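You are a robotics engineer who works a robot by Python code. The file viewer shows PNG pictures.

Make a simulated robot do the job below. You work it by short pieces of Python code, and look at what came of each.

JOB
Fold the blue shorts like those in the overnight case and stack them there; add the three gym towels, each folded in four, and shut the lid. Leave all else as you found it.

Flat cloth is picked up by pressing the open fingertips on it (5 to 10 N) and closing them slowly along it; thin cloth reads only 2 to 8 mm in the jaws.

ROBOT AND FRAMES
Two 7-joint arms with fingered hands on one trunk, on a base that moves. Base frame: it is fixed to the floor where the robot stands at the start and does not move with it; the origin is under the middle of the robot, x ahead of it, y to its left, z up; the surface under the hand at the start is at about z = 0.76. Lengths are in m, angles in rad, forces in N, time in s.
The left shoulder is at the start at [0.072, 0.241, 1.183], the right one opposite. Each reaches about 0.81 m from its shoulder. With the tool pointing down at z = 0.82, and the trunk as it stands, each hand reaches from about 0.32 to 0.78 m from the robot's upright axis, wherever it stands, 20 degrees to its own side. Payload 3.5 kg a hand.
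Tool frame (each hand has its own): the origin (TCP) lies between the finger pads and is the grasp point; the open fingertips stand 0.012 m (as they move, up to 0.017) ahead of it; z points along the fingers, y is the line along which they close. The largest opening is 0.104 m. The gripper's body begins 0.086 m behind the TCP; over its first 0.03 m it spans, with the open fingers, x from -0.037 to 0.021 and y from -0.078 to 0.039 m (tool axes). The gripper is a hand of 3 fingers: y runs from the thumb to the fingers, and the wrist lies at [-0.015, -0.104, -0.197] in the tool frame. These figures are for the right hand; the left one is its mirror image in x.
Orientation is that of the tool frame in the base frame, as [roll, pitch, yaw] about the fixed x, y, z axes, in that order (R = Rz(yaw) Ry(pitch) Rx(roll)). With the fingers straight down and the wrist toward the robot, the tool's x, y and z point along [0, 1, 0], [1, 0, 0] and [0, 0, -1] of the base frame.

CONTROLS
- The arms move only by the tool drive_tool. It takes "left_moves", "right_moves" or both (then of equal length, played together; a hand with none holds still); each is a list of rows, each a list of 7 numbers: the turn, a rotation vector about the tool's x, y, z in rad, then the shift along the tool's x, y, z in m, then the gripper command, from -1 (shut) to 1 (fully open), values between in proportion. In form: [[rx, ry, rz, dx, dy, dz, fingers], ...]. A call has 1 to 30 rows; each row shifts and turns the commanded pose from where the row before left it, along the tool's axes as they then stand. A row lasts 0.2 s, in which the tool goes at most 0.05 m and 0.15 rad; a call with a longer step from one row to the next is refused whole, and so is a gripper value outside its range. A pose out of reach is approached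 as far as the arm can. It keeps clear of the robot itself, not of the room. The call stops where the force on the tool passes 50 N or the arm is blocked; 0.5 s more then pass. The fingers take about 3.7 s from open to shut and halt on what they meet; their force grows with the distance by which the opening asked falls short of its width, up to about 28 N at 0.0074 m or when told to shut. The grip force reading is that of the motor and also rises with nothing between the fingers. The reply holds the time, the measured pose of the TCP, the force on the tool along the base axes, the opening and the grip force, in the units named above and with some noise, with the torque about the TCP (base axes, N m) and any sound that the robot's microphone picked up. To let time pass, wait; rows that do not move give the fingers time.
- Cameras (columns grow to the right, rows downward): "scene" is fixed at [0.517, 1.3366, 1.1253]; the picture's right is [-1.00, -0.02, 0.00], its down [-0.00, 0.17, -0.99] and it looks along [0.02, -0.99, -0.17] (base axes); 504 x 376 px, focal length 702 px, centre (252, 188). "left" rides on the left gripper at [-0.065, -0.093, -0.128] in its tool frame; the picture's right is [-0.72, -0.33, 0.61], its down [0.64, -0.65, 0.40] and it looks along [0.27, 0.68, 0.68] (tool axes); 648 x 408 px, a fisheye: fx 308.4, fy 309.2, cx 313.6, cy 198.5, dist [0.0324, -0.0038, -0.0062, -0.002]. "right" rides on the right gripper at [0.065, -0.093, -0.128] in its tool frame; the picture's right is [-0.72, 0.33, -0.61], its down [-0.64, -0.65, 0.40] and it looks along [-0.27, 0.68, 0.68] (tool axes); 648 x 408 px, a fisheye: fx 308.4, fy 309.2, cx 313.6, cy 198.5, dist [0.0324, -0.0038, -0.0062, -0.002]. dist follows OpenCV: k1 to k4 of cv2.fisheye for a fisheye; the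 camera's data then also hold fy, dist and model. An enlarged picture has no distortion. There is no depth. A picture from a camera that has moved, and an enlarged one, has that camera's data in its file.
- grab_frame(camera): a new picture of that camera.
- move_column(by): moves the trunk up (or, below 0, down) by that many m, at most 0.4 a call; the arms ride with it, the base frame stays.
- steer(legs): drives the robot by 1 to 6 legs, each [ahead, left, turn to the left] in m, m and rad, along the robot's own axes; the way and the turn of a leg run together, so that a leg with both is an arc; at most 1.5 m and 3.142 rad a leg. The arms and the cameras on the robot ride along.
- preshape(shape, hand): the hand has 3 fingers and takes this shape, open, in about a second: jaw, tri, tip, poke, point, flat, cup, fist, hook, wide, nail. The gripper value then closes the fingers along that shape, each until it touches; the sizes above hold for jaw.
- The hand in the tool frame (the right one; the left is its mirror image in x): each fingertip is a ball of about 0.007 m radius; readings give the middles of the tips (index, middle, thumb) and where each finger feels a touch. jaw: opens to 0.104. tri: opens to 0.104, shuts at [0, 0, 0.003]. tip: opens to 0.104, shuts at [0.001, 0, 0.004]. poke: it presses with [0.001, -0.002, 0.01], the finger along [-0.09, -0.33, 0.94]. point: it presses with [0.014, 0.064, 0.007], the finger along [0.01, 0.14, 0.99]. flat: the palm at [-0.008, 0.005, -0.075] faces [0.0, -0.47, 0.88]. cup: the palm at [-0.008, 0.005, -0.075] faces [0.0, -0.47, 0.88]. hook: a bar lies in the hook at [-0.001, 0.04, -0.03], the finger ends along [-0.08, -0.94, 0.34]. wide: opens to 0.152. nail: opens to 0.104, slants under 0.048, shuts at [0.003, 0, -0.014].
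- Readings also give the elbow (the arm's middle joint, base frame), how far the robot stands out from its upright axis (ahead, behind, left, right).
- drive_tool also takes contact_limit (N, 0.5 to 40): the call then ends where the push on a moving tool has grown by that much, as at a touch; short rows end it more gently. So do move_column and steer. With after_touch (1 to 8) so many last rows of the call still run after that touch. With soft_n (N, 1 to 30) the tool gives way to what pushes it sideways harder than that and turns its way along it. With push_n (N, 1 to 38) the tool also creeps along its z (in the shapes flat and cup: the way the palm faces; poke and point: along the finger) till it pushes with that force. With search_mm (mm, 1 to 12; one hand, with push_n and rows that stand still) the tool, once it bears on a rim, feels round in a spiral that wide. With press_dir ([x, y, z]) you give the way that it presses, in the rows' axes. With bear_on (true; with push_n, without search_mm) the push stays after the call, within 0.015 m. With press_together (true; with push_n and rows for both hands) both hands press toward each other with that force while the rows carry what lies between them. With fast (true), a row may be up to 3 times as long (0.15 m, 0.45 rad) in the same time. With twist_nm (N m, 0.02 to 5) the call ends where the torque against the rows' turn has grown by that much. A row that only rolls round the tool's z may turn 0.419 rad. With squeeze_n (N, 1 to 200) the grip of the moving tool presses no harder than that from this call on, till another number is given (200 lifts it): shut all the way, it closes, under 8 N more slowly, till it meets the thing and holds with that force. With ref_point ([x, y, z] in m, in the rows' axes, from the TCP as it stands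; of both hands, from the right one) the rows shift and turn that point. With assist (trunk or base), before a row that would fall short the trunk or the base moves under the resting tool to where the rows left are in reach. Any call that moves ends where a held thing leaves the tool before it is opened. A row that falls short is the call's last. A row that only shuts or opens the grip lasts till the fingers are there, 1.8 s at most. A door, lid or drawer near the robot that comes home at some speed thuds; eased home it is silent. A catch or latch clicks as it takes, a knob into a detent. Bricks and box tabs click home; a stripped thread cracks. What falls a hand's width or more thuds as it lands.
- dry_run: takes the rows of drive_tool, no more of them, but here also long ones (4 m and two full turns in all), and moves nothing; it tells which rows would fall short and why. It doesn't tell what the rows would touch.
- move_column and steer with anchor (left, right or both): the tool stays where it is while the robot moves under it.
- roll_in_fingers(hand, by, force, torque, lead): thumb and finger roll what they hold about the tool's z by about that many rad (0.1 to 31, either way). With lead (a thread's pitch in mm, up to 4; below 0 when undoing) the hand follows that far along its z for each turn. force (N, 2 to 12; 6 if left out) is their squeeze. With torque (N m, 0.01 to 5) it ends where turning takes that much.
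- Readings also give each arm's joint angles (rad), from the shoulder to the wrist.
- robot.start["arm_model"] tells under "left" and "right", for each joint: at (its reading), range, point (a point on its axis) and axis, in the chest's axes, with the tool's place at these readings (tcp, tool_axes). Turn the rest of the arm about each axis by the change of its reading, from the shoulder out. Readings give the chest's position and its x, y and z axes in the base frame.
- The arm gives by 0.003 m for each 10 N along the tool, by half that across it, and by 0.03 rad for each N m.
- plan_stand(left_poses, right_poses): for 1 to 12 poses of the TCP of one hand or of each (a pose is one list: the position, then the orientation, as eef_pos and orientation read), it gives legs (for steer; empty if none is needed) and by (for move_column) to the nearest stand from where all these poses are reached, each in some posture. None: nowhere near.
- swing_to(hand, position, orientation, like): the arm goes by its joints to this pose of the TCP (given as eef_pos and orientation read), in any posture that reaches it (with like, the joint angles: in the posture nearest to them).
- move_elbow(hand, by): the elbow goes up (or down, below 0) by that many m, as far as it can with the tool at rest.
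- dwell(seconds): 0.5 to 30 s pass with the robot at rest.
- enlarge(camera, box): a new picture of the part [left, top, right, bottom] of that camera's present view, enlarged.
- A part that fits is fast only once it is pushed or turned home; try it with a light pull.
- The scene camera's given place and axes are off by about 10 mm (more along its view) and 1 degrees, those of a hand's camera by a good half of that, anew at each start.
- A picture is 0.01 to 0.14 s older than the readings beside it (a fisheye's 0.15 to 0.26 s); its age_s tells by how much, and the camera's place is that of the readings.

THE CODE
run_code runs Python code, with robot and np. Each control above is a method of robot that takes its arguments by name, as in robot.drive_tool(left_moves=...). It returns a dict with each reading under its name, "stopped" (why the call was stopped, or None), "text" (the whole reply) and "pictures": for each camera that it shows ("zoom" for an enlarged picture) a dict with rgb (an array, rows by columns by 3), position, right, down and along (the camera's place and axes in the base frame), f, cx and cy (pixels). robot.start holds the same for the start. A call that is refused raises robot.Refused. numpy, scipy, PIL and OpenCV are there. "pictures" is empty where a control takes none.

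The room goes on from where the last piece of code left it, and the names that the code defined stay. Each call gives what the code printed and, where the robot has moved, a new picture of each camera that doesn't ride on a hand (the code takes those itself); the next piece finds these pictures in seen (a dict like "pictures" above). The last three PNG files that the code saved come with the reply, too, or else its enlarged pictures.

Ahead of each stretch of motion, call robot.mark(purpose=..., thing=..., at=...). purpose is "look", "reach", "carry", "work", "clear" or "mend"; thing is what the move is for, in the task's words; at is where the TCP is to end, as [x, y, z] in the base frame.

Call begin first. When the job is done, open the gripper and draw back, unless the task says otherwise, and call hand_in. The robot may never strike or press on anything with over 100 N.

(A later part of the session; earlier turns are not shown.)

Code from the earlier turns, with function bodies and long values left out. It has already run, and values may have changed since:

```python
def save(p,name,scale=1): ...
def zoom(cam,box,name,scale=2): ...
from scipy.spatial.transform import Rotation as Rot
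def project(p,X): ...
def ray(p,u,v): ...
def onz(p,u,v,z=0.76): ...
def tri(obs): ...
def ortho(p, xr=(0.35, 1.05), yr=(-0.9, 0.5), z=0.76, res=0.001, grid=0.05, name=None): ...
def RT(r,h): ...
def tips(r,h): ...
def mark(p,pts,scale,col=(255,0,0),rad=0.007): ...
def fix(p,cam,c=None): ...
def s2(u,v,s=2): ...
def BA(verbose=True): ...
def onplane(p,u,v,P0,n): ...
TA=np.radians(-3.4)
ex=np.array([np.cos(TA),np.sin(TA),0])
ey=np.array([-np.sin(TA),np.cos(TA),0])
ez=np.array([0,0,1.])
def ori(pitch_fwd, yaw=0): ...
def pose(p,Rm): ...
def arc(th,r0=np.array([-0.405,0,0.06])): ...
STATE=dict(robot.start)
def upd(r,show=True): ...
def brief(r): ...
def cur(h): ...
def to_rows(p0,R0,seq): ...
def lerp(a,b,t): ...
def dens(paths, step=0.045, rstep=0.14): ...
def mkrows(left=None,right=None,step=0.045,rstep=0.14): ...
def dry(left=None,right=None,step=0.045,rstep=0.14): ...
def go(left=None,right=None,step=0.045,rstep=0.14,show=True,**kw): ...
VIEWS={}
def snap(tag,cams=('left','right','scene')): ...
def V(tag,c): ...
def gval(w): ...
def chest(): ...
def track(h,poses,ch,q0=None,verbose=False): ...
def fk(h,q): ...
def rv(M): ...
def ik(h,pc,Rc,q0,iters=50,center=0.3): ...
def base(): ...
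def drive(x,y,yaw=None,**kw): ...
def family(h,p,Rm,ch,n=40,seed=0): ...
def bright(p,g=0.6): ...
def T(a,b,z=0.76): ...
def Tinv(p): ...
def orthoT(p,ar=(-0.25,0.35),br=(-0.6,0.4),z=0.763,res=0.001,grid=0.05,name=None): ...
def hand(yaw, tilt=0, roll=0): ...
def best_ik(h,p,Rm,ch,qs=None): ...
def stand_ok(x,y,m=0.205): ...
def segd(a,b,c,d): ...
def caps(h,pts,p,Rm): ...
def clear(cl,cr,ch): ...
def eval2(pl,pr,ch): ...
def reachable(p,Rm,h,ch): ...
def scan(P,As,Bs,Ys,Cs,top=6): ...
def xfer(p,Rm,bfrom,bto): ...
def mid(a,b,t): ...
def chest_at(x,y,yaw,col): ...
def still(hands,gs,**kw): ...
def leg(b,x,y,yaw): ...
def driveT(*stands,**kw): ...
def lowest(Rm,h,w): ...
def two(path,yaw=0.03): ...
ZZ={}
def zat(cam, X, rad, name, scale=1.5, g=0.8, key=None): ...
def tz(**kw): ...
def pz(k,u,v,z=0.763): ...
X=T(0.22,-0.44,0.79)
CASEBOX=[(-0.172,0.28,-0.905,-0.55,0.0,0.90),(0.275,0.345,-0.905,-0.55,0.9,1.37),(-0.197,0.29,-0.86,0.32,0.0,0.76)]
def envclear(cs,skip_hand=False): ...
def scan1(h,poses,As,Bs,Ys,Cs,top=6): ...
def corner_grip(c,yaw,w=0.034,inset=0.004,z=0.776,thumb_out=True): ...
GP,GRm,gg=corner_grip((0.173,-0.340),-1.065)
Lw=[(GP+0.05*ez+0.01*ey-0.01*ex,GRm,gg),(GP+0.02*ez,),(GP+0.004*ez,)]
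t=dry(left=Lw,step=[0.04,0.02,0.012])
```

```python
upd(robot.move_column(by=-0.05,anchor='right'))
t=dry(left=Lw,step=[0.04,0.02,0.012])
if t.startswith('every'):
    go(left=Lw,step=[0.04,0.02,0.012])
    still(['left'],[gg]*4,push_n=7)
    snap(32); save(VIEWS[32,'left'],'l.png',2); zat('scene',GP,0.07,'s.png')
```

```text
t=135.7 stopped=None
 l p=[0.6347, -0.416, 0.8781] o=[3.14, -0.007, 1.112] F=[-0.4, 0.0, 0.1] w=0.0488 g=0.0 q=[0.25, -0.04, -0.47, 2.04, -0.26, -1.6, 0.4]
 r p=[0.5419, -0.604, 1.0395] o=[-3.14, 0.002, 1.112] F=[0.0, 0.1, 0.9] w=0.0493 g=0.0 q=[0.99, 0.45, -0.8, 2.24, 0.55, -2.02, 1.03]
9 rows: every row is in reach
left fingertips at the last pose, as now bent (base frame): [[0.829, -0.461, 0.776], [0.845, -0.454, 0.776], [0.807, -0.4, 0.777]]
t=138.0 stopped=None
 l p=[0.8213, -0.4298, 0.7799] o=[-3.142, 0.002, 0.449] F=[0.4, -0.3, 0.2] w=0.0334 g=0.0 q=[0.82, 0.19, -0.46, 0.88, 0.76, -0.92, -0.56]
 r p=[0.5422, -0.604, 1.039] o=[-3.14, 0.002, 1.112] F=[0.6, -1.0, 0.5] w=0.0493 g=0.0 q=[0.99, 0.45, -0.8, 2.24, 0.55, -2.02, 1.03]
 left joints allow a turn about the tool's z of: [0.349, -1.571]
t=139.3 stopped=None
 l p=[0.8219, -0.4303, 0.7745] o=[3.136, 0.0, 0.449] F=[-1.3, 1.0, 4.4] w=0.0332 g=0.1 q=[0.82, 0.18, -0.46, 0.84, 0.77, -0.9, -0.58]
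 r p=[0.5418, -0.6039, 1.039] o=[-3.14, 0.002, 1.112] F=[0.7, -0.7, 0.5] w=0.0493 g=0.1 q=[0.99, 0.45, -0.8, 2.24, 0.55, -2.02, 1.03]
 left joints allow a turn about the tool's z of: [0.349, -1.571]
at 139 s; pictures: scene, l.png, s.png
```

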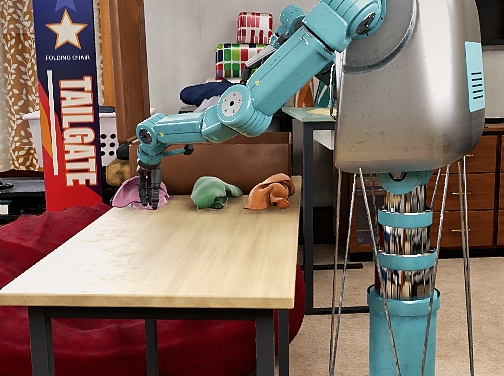

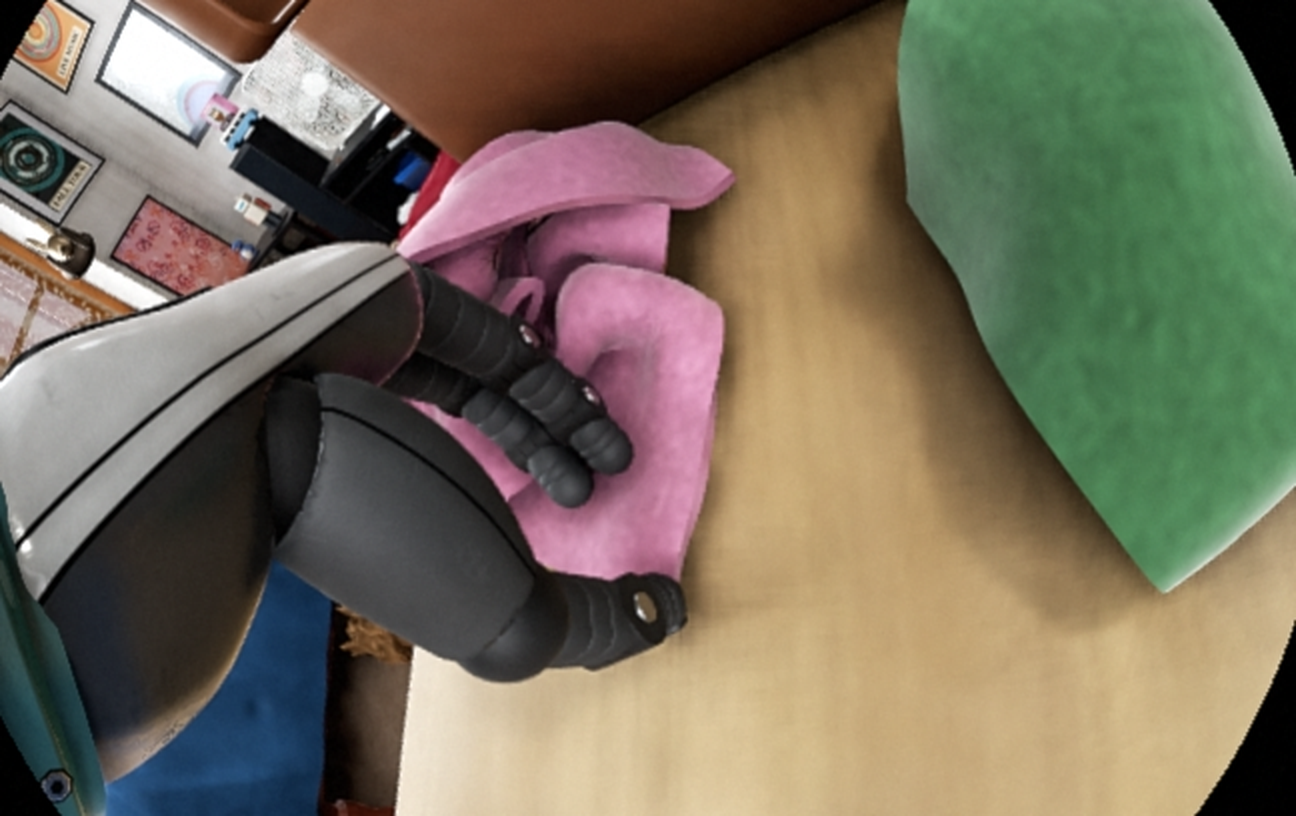

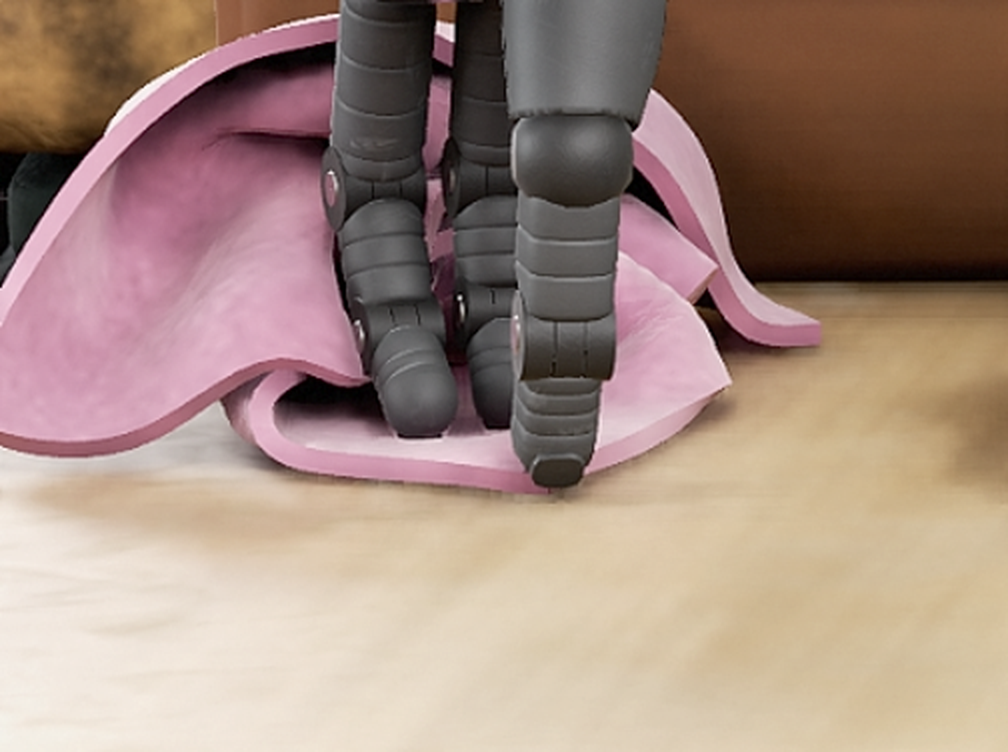

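```python
robot.mark(purpose='work',thing='pink gym towel, pinch the corner',at=list(GP))
still(['left'],[gg]*2+list(np.linspace(gg,-1,8)[1:])+[-1],push_n=8)
snap(33); save(VIEWS[33,'left'],'l.png',2); zat('scene',GP,0.07,'s.png')
```

```text
t=142.6 stopped=None
 l p=[0.8231, -0.4319, 0.773] o=[3.133, 0.0, 0.449] F=[-0.5, -0.9, 8.7] w=0.0077 g=28.4 q=[0.83, 0.18, -0.46, 0.82, 0.78, -0.89, -0.59]
 r p=[0.5416, -0.604, 1.0391] o=[-3.14, 0.002, 1.112] F=[0.3, -0.7, 0.4] w=0.0493 g=0.1 q=[0.99, 0.45, -0.8, 2.24, 0.55, -2.02, 1.03]
 left joints allow a turn about the tool's z of: [0.175, -1.571]
at 143 s; pictures: scene, l.png, s.png
```

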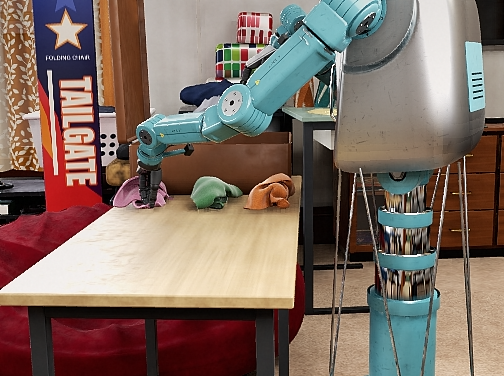

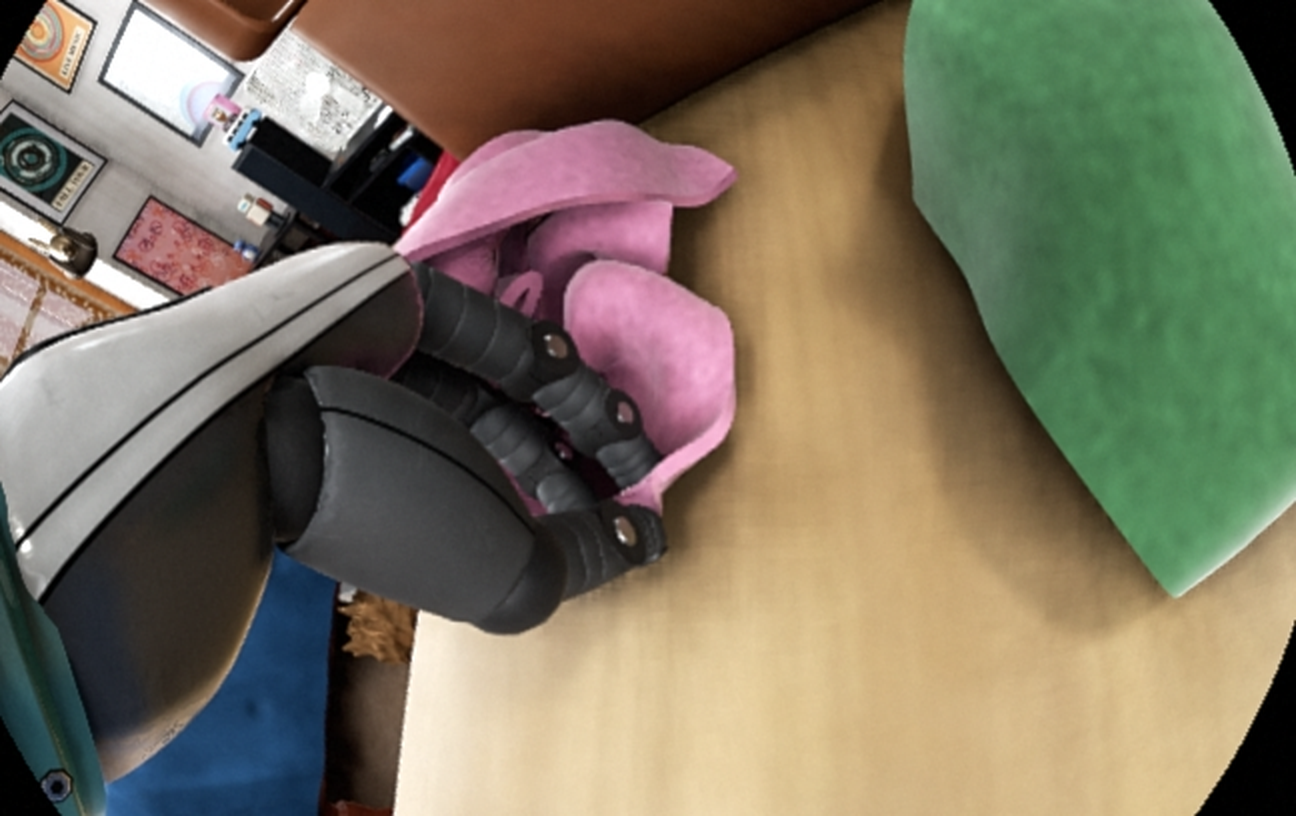

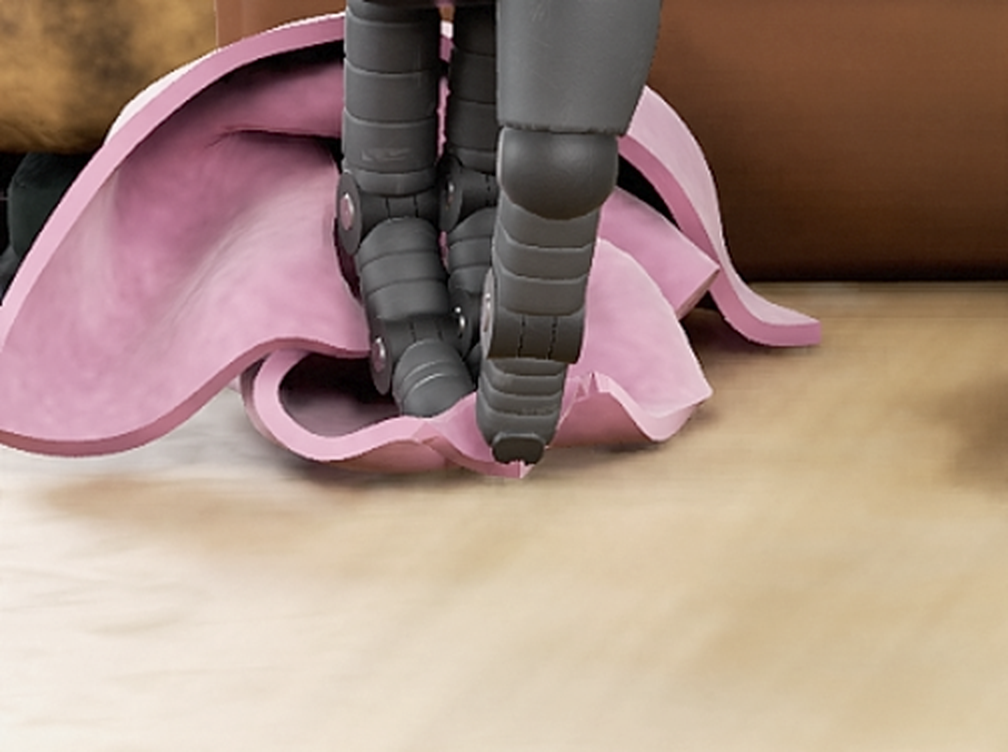

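```python
robot.mark(purpose='carry',thing='pink gym towel',at=list(T(0.03,0.1,1.22)))
Lw=[(T(0.182,-0.355,0.80),),(T(0.165,-0.33,0.92),),(T(0.13,-0.32,1.1),hand(-0.85,0.15)),(T(0.09,-0.34,1.22),hand(-0.7,0.3))]
t=dry(left=Lw,step=[0.015,0.035,0.04,0.04])
if t.startswith('every'):
    go(left=Lw,step=[0.015,0.035,0.04,0.04])
    snap(34); zoom('scene',[70,0,330,220],'s.png')
```

```text
16 rows: every row is in reach
left fingertips at the last pose, as now bent (base frame): [[0.732, -0.409, 1.216], [0.741, -0.4, 1.215], [0.723, -0.396, 1.213]]
t=146.7 stopped=None
 l p=[0.7263, -0.4003, 1.215] o=[2.854, -0.003, 0.809] F=[-0.9, 0.2, -1.0] w=0.0044 g=28.1 q=[1.3, 0.48, -0.52, 2.06, 0.79, -1.83, 0.61]
 r p=[0.5422, -0.6038, 1.039] o=[-3.14, 0.002, 1.112] F=[0.2, -0.1, -0.1] w=0.0493 g=0.0 q=[0.99, 0.45, -0.8, 2.24, 0.55, -2.01, 1.03]
 left joints allow a turn about the tool's z of: [3.316, -2.793]
at 147 s; pictures: scene, s.png
```

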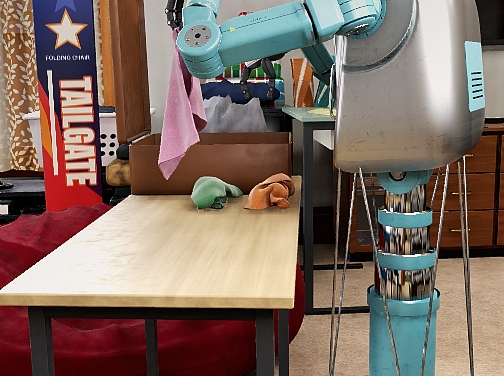

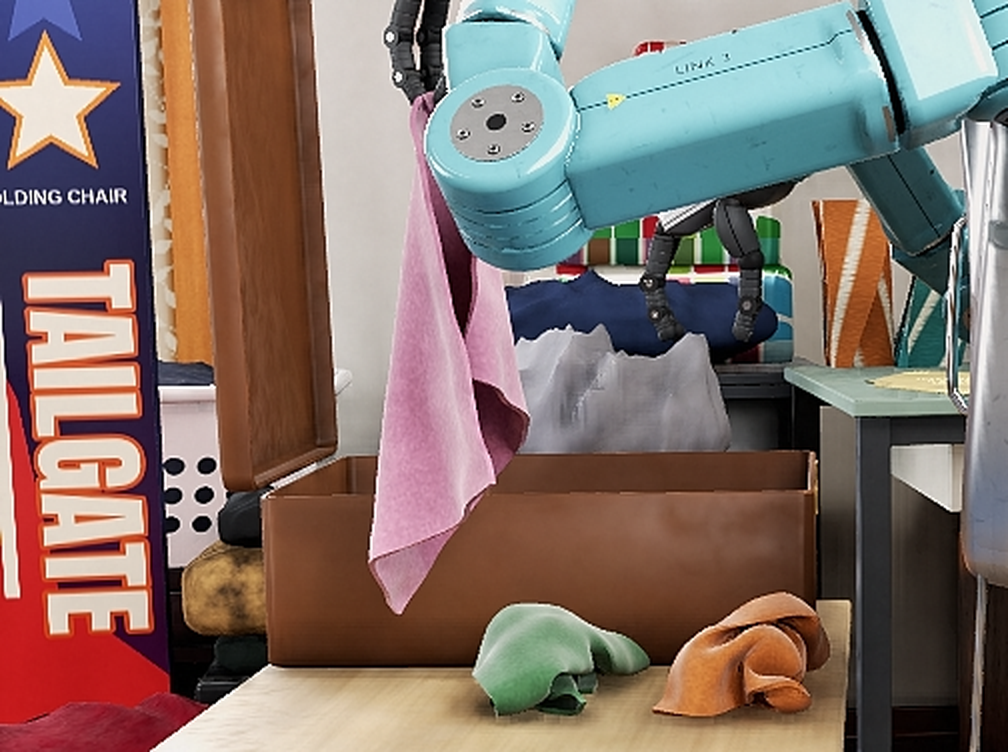

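```python
driveT((-0.48,-0.02,0.0))
snap(35); save(VIEWS[35,'right'],'r.png',2); save(VIEWS[35,'left'],'l.png',2)
zat('scene',cur('left')[0]-0.2*ez,0.22,'s.png',key='S');
```

```text
t=153.3 stopped=None
 l p=[0.7043, 0.0674, 1.2152] o=[2.854, -0.002, 1.217] F=[-1.3, -0.3, -0.9] w=0.0044 g=27.6 q=[1.29, 0.48, -0.52, 2.05, 0.79, -1.83, 0.61]
 r p=[0.6167, -0.1927, 1.0392] o=[-3.14, 0.002, 1.522] F=[0.4, -0.4, 0.4] w=0.0493 g=0.0 q=[0.99, 0.45, -0.8, 2.24, 0.55, -2.01, 1.03]
 base T [-0.4769 -0.0198] -0.0036588054321927965 hands T [0.04   0.1244 1.2152] [-0.032  -0.1404  1.0392]
at 155 s; pictures: scene, r.png, l.png, s.png
```

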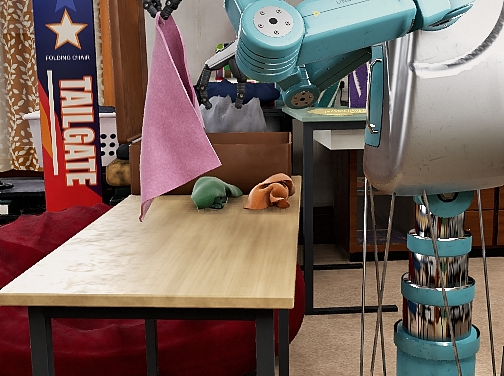

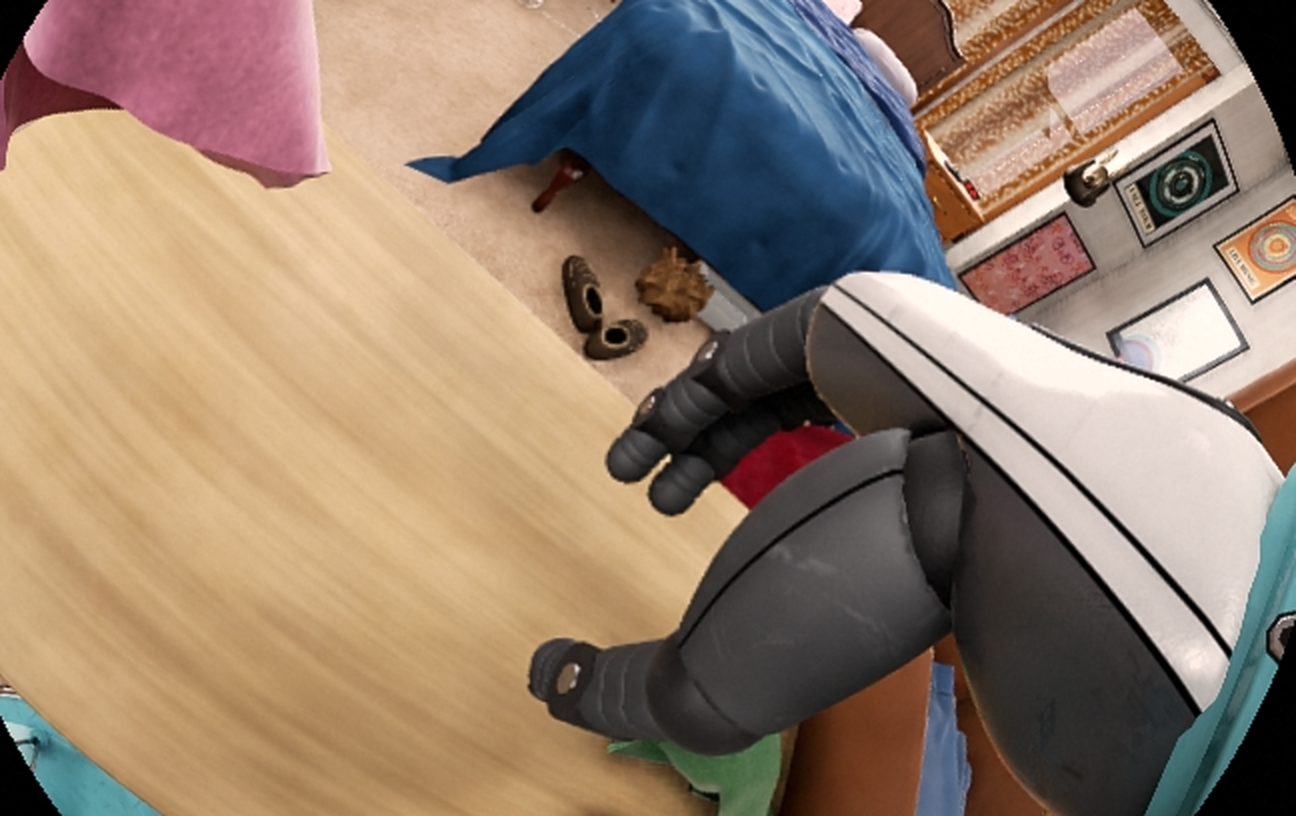

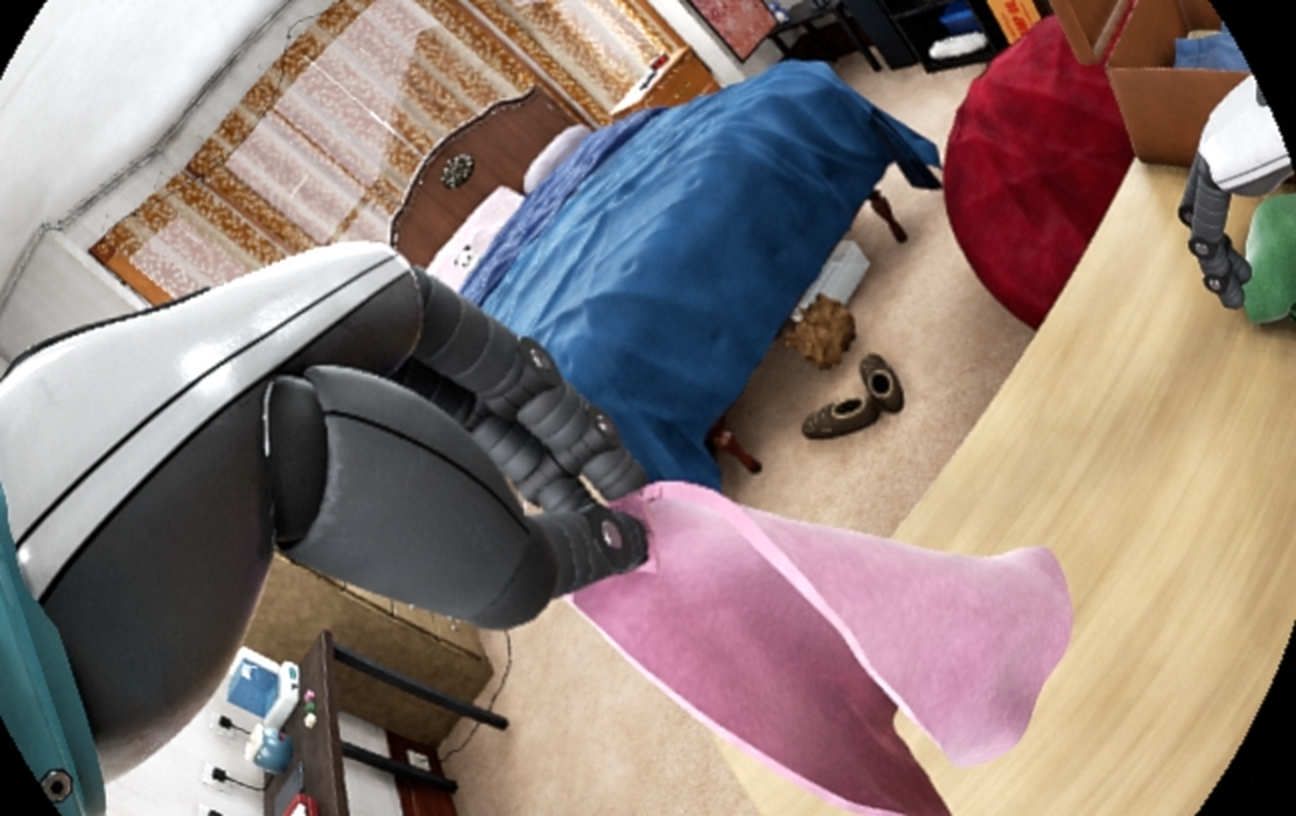

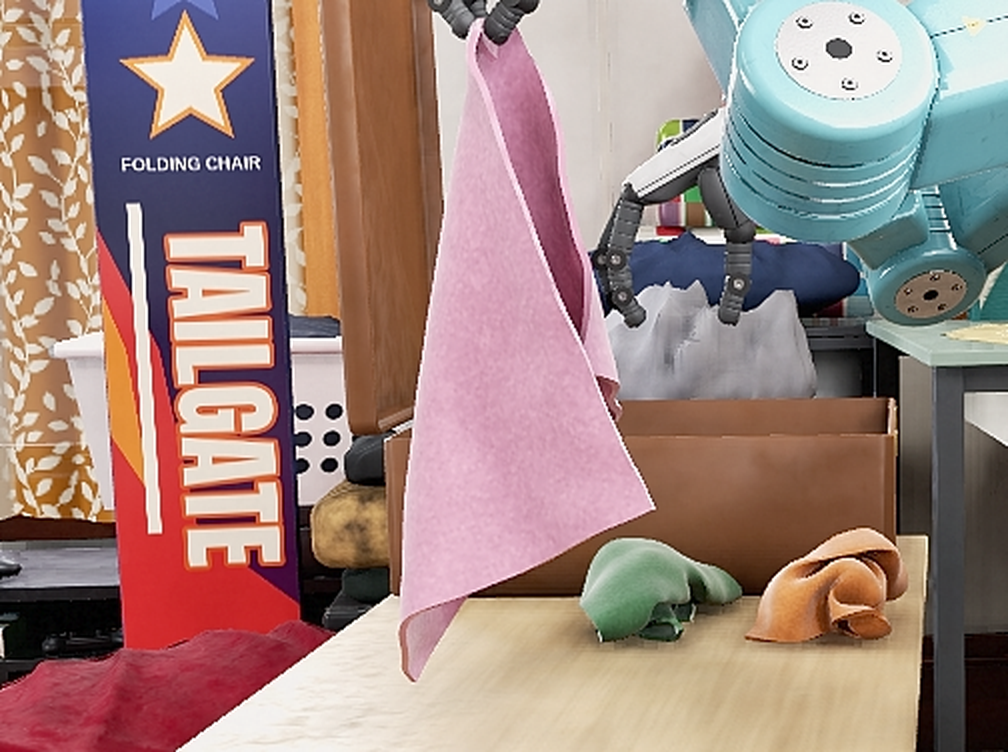

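```python
def zbox(cam,box,name,key,g=0.8,scale=1.5):
    z=fix(robot.enlarge(camera=cam,box=box)['pictures']['zoom'],cam); sc=2 if cam=='scene' else scale
    save(bright(z,g),name,sc); z['sc']=sc; ZZ[key]=z; return z
zbox('right',[10,10,130,110],'r.png','R');zbox('left',[400,270,540,400],'l.png','L');zbox('scene',[170,100,250,180],'s.png','S2');
```

```text
at 160 s; pictures: r.png, l.png, s.png
```

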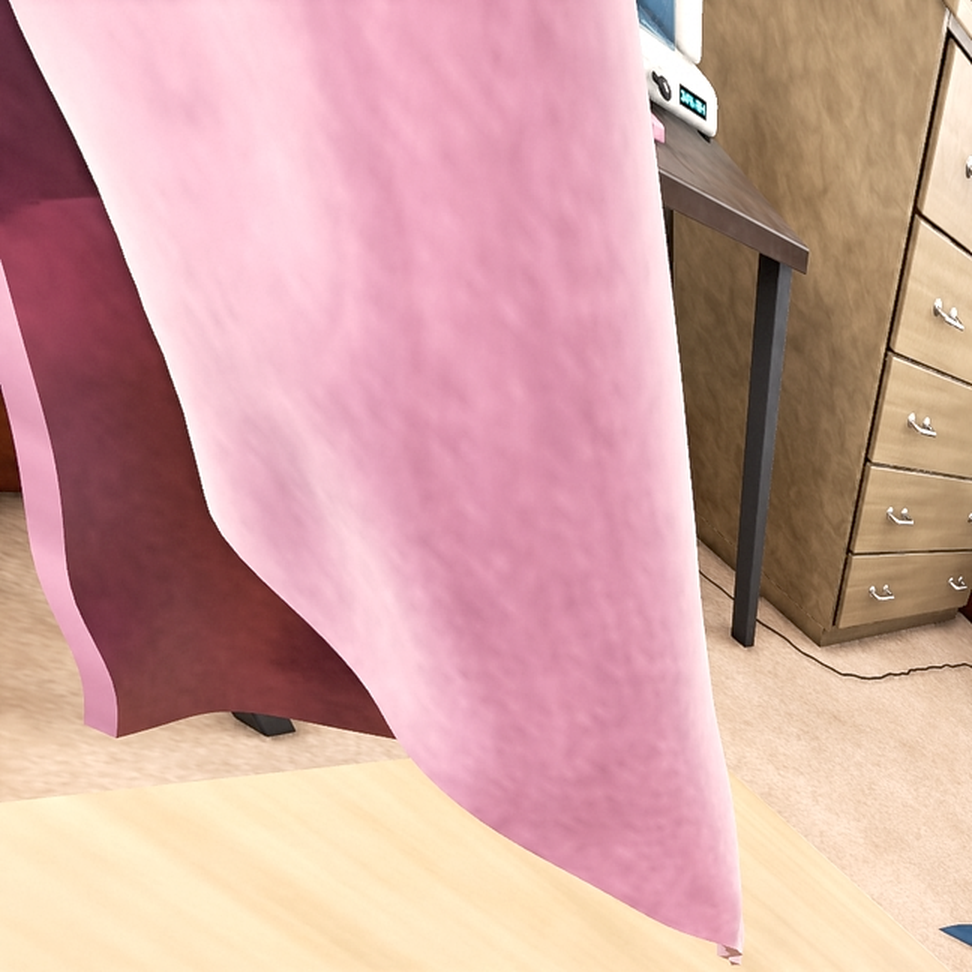

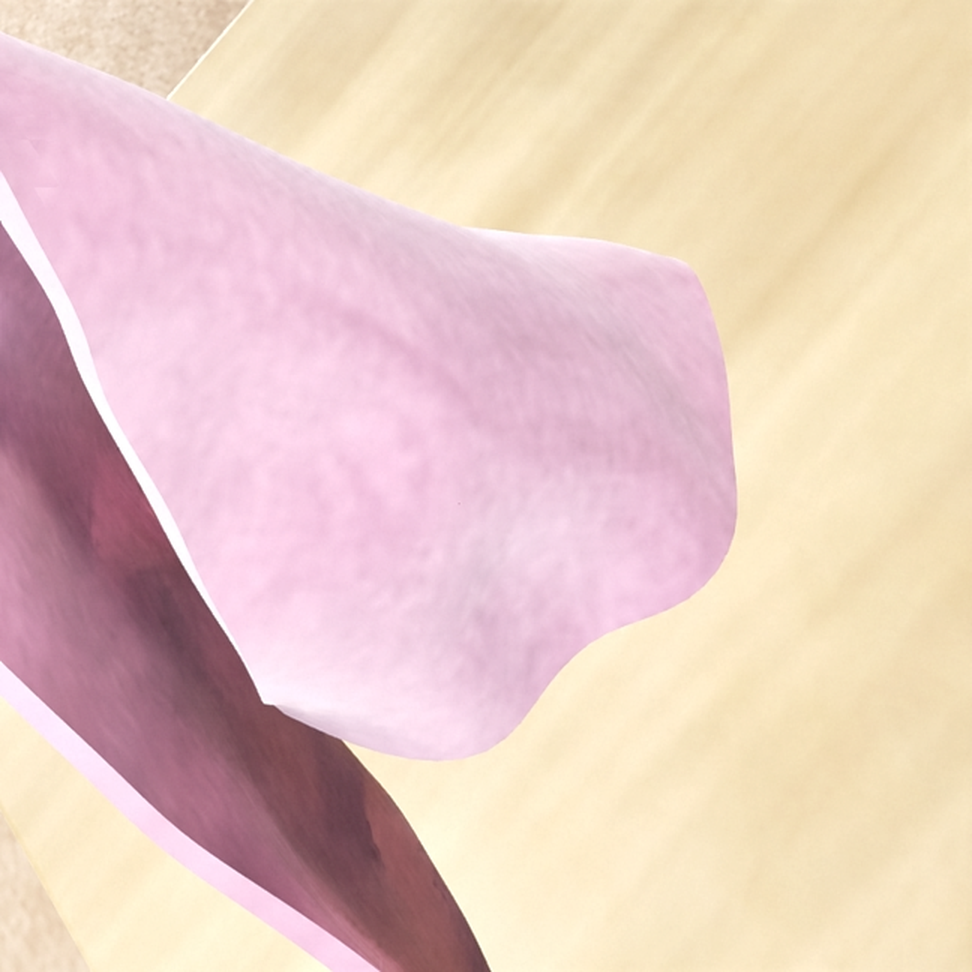

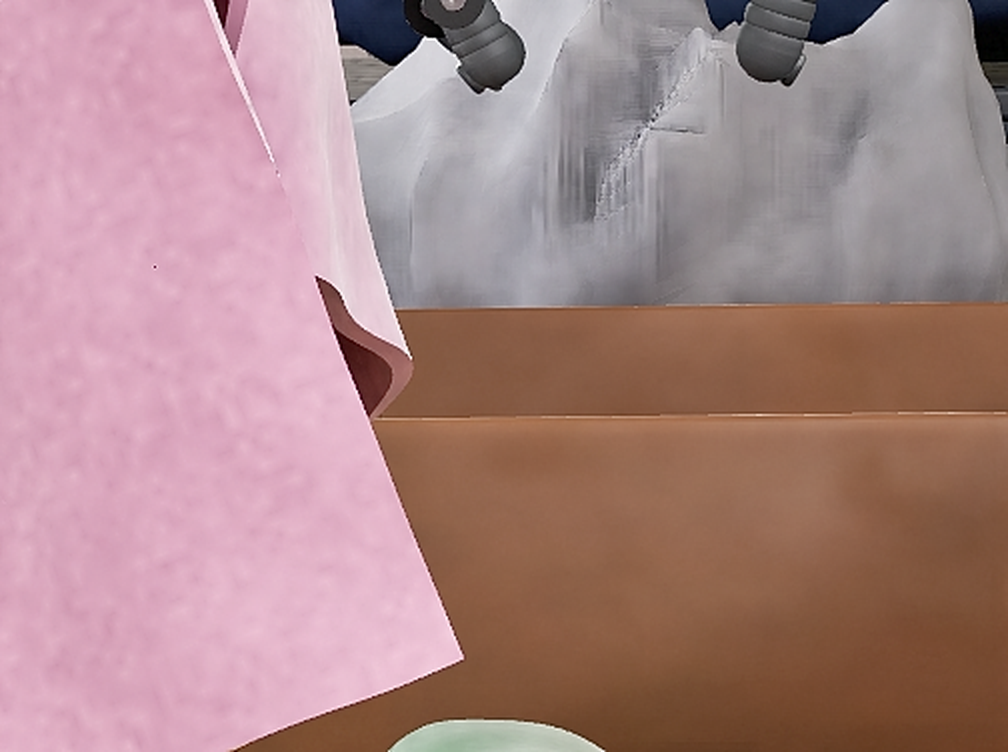

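```python
pL=Tinv(cur('left')[0])
c,e=tz(R=(103,730),S2=(463,658)); print('left corner',c,e,np.linalg.norm(c-pL))
for z_ in(1.0,1.02,1.04): q=pz('L',268,703,z_); print(q,np.linalg.norm(q-pL),project(ZZ['S2'],T(*q))*2,project(ZZ['R'],T(*q))*1.5)
print('bottom',tz(R=(738,962),S=(414,682)))
print('edge pts',tz(R=(20,400),S2=(300,230)), tz(R=(385,738),S2=(60,830)))
```

```text
left corner [-0.0349  0.1645  0.9388] 0.0008 0.2891620709177319
[0.0208 0.1623 1.    ] 0.21935479761879234 [165.9282 337.6679] [300.9119 496.7619]
[0.0133 0.1578 1.02  ] 0.1998292843263251 [205.8194 229.1276] [236.9076 403.6215]
[0.0058 0.1533 1.04  ] 0.18083129848110152 [245.6867 120.6522] [151.9398 279.9745]
bottom (array([0.1068, 0.0985, 0.8283]), 0.0018)
edge pts (array([-0.0111,  0.1619,  1.0156]), 0.0073) (array([0.0361, 0.1878, 0.9083]), 0.0039)
at 160 s; pictures: none, as the robot has not moved
```

```python
ch=chest()
def q_now(h): return [STATE[h+'_joint angles']]
for yw in(0.6,0.9,1.2,1.5):
  print(yw,[round(float(best_ik('left',T(*p),hand(yw,tl),ch)[0]),2) for p,tl in(((0.08,0.12,1.215),0.2),((0.12,0.12,1.215),0.2),((0.15,0.13,1.1),0.0),((0.05,0.13,0.95),0.0),((-0.1,0.13,0.785),0.0),((-0.05,0.13,0.785),0.0))])
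def frame(z,x):
    z=np.array(z,float); z/=np.linalg.norm(z); x=np.array(x,float); x-=z*(x@z); x/=np.linalg.norm(x)
    return Rot.from_euler('z',TA).as_matrix()@np.stack([x,np.cross(z,x),z],1)
for rot in(0.9,1.2):
    Rz=Rot.from_euler('z',rot).as_matrix(); cc=np.array([0.1,0.1,1.215])+Rz@(c-pL); Rg=frame(Rz@[0.88,0.29,-0.38],Rz@[0.3,-0.03,0.95])
    print(rot,cc,[best_ik('right',T(*cc)-Rg[:,2]*s,Rg,ch)[:2] for s in(0.08,-0.02)])
```

```text
0.6 [0.08, 0.08, 0.18, 0.12, 0.33, 0.37]
0.9 [0.02, 0.03, 0.04, 0.06, 0.21, 0.24]
1.2 [0.0, 0.0, 0.03, 0.02, 0.11, 0.13]
1.5 [-0.38, -0.09, -0.03, -0.13, 0.08, 0.04]
0.9 [0.022  0.0663 0.9386] [(np.float64(0.4293988720473294), array([ 0.1426,  0.0815, -0.5053,  2.0839,  0.061 , -0.8855,  1.4619])), (np.float64(0.305738240901345), array([ 0.2651, -0.0957, -0.6317,  1.7122, -0.1574, -0.7177,  1.603 ]))]
1.2 [0.0355 0.0447 0.9386] [(np.float64(0.625041911375541), array([ 0.353 ,  0.2236, -0.3794,  1.8594,  0.7566, -0.8746,  0.9991])), (np.float64(0.45597416521547773), array([ 0.4054,  0.0545, -0.5606,  1.6358,  0.5431, -0.7055,  1.0802]))]
at 160 s; pictures: none, as the robot has not moved
```

```python
rot=0.8; Rz=Rot.from_euler('z',rot).as_matrix(); pA=np.array([0.11,0.09,1.2]); cc=pA+Rz@(c-pL); Rg=frame(Rz@[0.88,0.29,-0.38],Rz@[0.3,-0.03,0.95])
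pre=T(*cc)-Rg[:,2]*0.06+Rg[:,0]*0.02
Lw=[(T(0.08,0.11,1.21),hand(0.1,0.25)),(T(*pA),hand(-0.295+rot,0.25))]
Rw=[(T(-0.06,-0.10,1.0),mid(cur('right'),(pre,Rg),0.55)[1],gval(0.055)),(pre,Rg,gval(0.06))]
t=dry(left=Lw,right=Rw,step=0.03)
if t.startswith('every'):
    robot.mark(purpose='reach',thing='pink gym towel, second corner',at=list(T(*cc)))
    go(left=Lw,right=Rw,step=0.03)
    snap(36); save(VIEWS[36,'right'],'r.png',2)
    zat('scene',T(*cc),0.1,'s.png',key='S');zat('right',T(*cc),0.06,'r2.png',key='R')
```

```text
11 rows: every row is in reach
left fingertips at the last pose, as now bent (base frame): [[0.784, 0.027, 1.2], [0.777, 0.043, 1.199], [0.767, 0.027, 1.198]]
right fingertips at the last pose, as now bent (base frame): [[0.699, -0.048, 0.965], [0.694, -0.053, 0.95], [0.642, -0.016, 0.967]]
t=166.3 stopped=None
 l p=[0.7723, 0.0282, 1.2005] o=[2.887, 0.002, 2.014] F=[-1.0, 0.0, -0.1] w=0.0042 g=28.1 q=[1.78, 0.27, -1.27, 1.54, 0.7, -1.95, 1.44]
 r p=[0.6681, -0.0361, 0.9649] o=[-2.842, -1.165, 0.737] F=[0.3, -1.9, 0.4] w=0.0594 g=0.0 q=[0.33, 0.2, -0.78, 2.0, -0.23, -0.93, 1.97]
 left joints allow a turn about the tool's z of: [2.443, -1.222] | right joints allow a turn about the tool's z of: [0.873, -5.76]
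at 168 s; pictures: scene, r.png, s.png, r2.png
```

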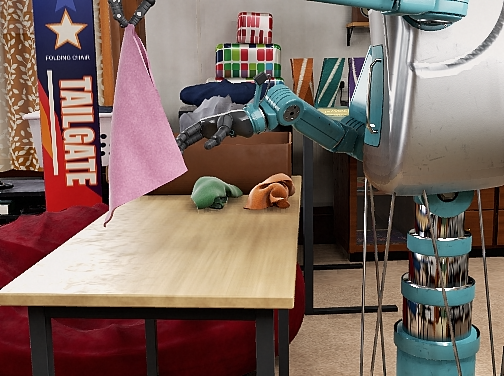

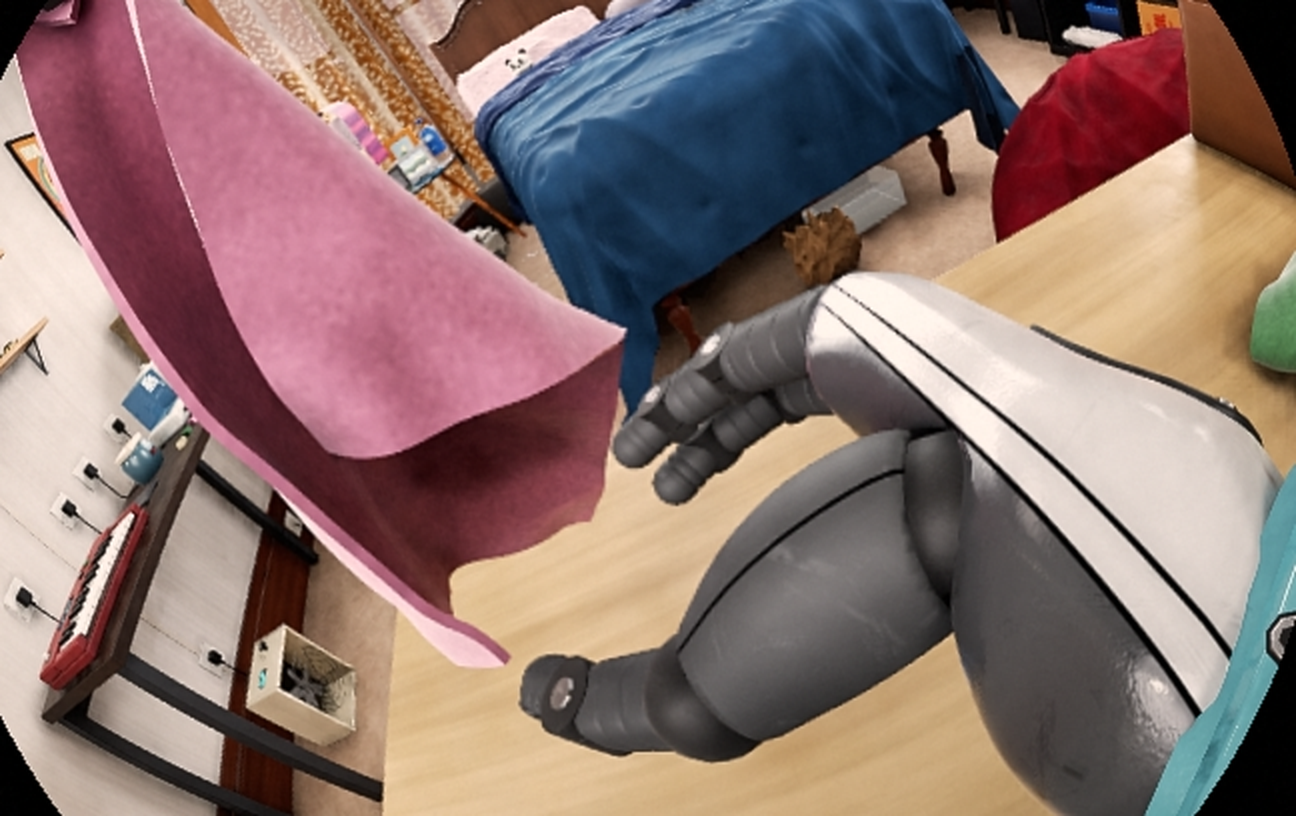

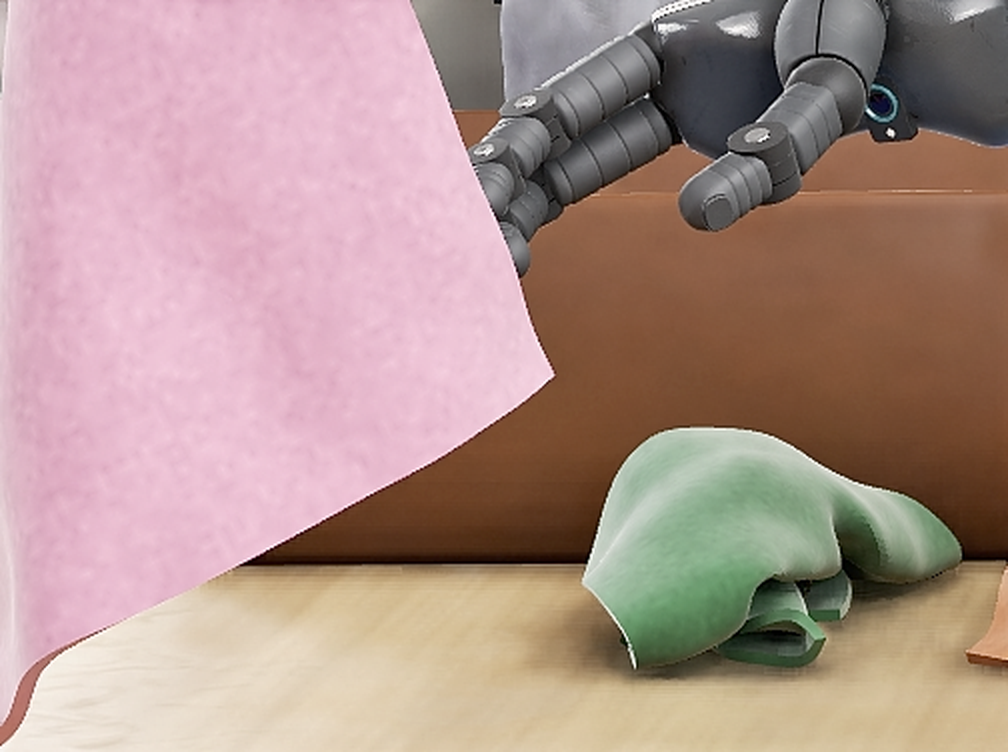

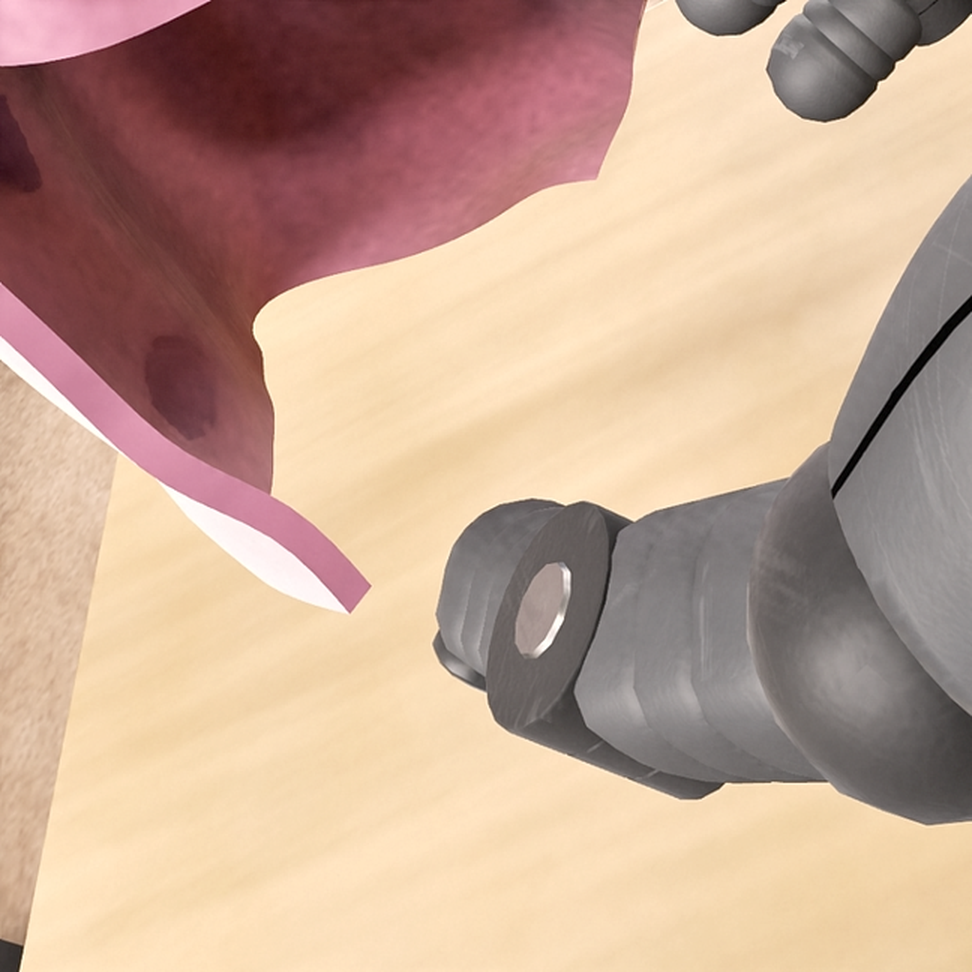

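```python
c2,e=tz(R=(361,600),S=(555,376)); print(c2,e,cc)
pR,RR_=cur('right'); print('corner in tool frame',RR_.T@(T(*c2)-pR))
def inplane(k,uv,P0,n): return onplane(ZZ[k],*s2(*uv,ZZ[k]['sc']),P0,n)
def match(k1,uv1,k2,line2):
    # point uv1 of view k1 lies on the image line (two pixels) of view k2
    z2_=ZZ[k2]; n=np.cross(ray(z2_,*s2(*line2[0],z2_['sc'])),ray(z2_,*s2(*line2[1],z2_['sc']))); return inplane(k1,uv1,z2_['position'],n)
e1=match('R',(150,440),'S',((530,320),(470,155))); e2=match('R',(230,545),'S',((555,376),(440,458)))
for q in(e1,e2): print(Tinv(q),RR_.T@(q-T(*c2)))
```

```text
[0.0115 0.089  0.9282] 0.0013 [0.029  0.0642 0.9236]
corner in tool frame [-0.0135 -0.0277  0.0729]
[0.0222 0.0977 0.9606] [ 0.0352  0.0015 -0.0007]
[0.0413 0.1288 0.9101] [0.0029 0.0093 0.052 ]
at 168 s; pictures: none, as the robot has not moved
```

```python
cB=T(*c2); g5=gval(0.04)
go(right=[(cB+RR_@[0.02,0.001,-0.03],Rg,g5),(cB+RR_@[0.02,0.003,0.017],None,gval(0.03))],step=[0.025,0.016],show=False)
robot.mark(purpose='work',thing='pink gym towel, pinch the second corner',at=list(cB))
go(right=[(None,None,-1)])
snap(37); save(VIEWS[37,'right'],'r.png',2); zat('scene',cB,0.1,'s.png',key='S');
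```

```text
t=175.6 stopped=None
 l p=[0.7724, 0.0283, 1.2005] o=[2.887, 0.002, 2.014] F=[-1.1, 0.0, -0.5] w=0.0042 g=27.9 q=[1.78, 0.27, -1.27, 1.54, 0.7, -1.95, 1.44]
 r p=[0.6899, 0.0513, 0.9397] o=[-2.859, -1.16, 0.753] F=[-0.5, -2.5, 0.6] w=0.0000 g=27.9 q=[0.42, -0.03, -0.9, 1.68, -0.42, -0.88, 2.1]
 right joints allow a turn about the tool's z of: [0.349, -0.873]
at 176 s; pictures: scene, r.png, s.png
```

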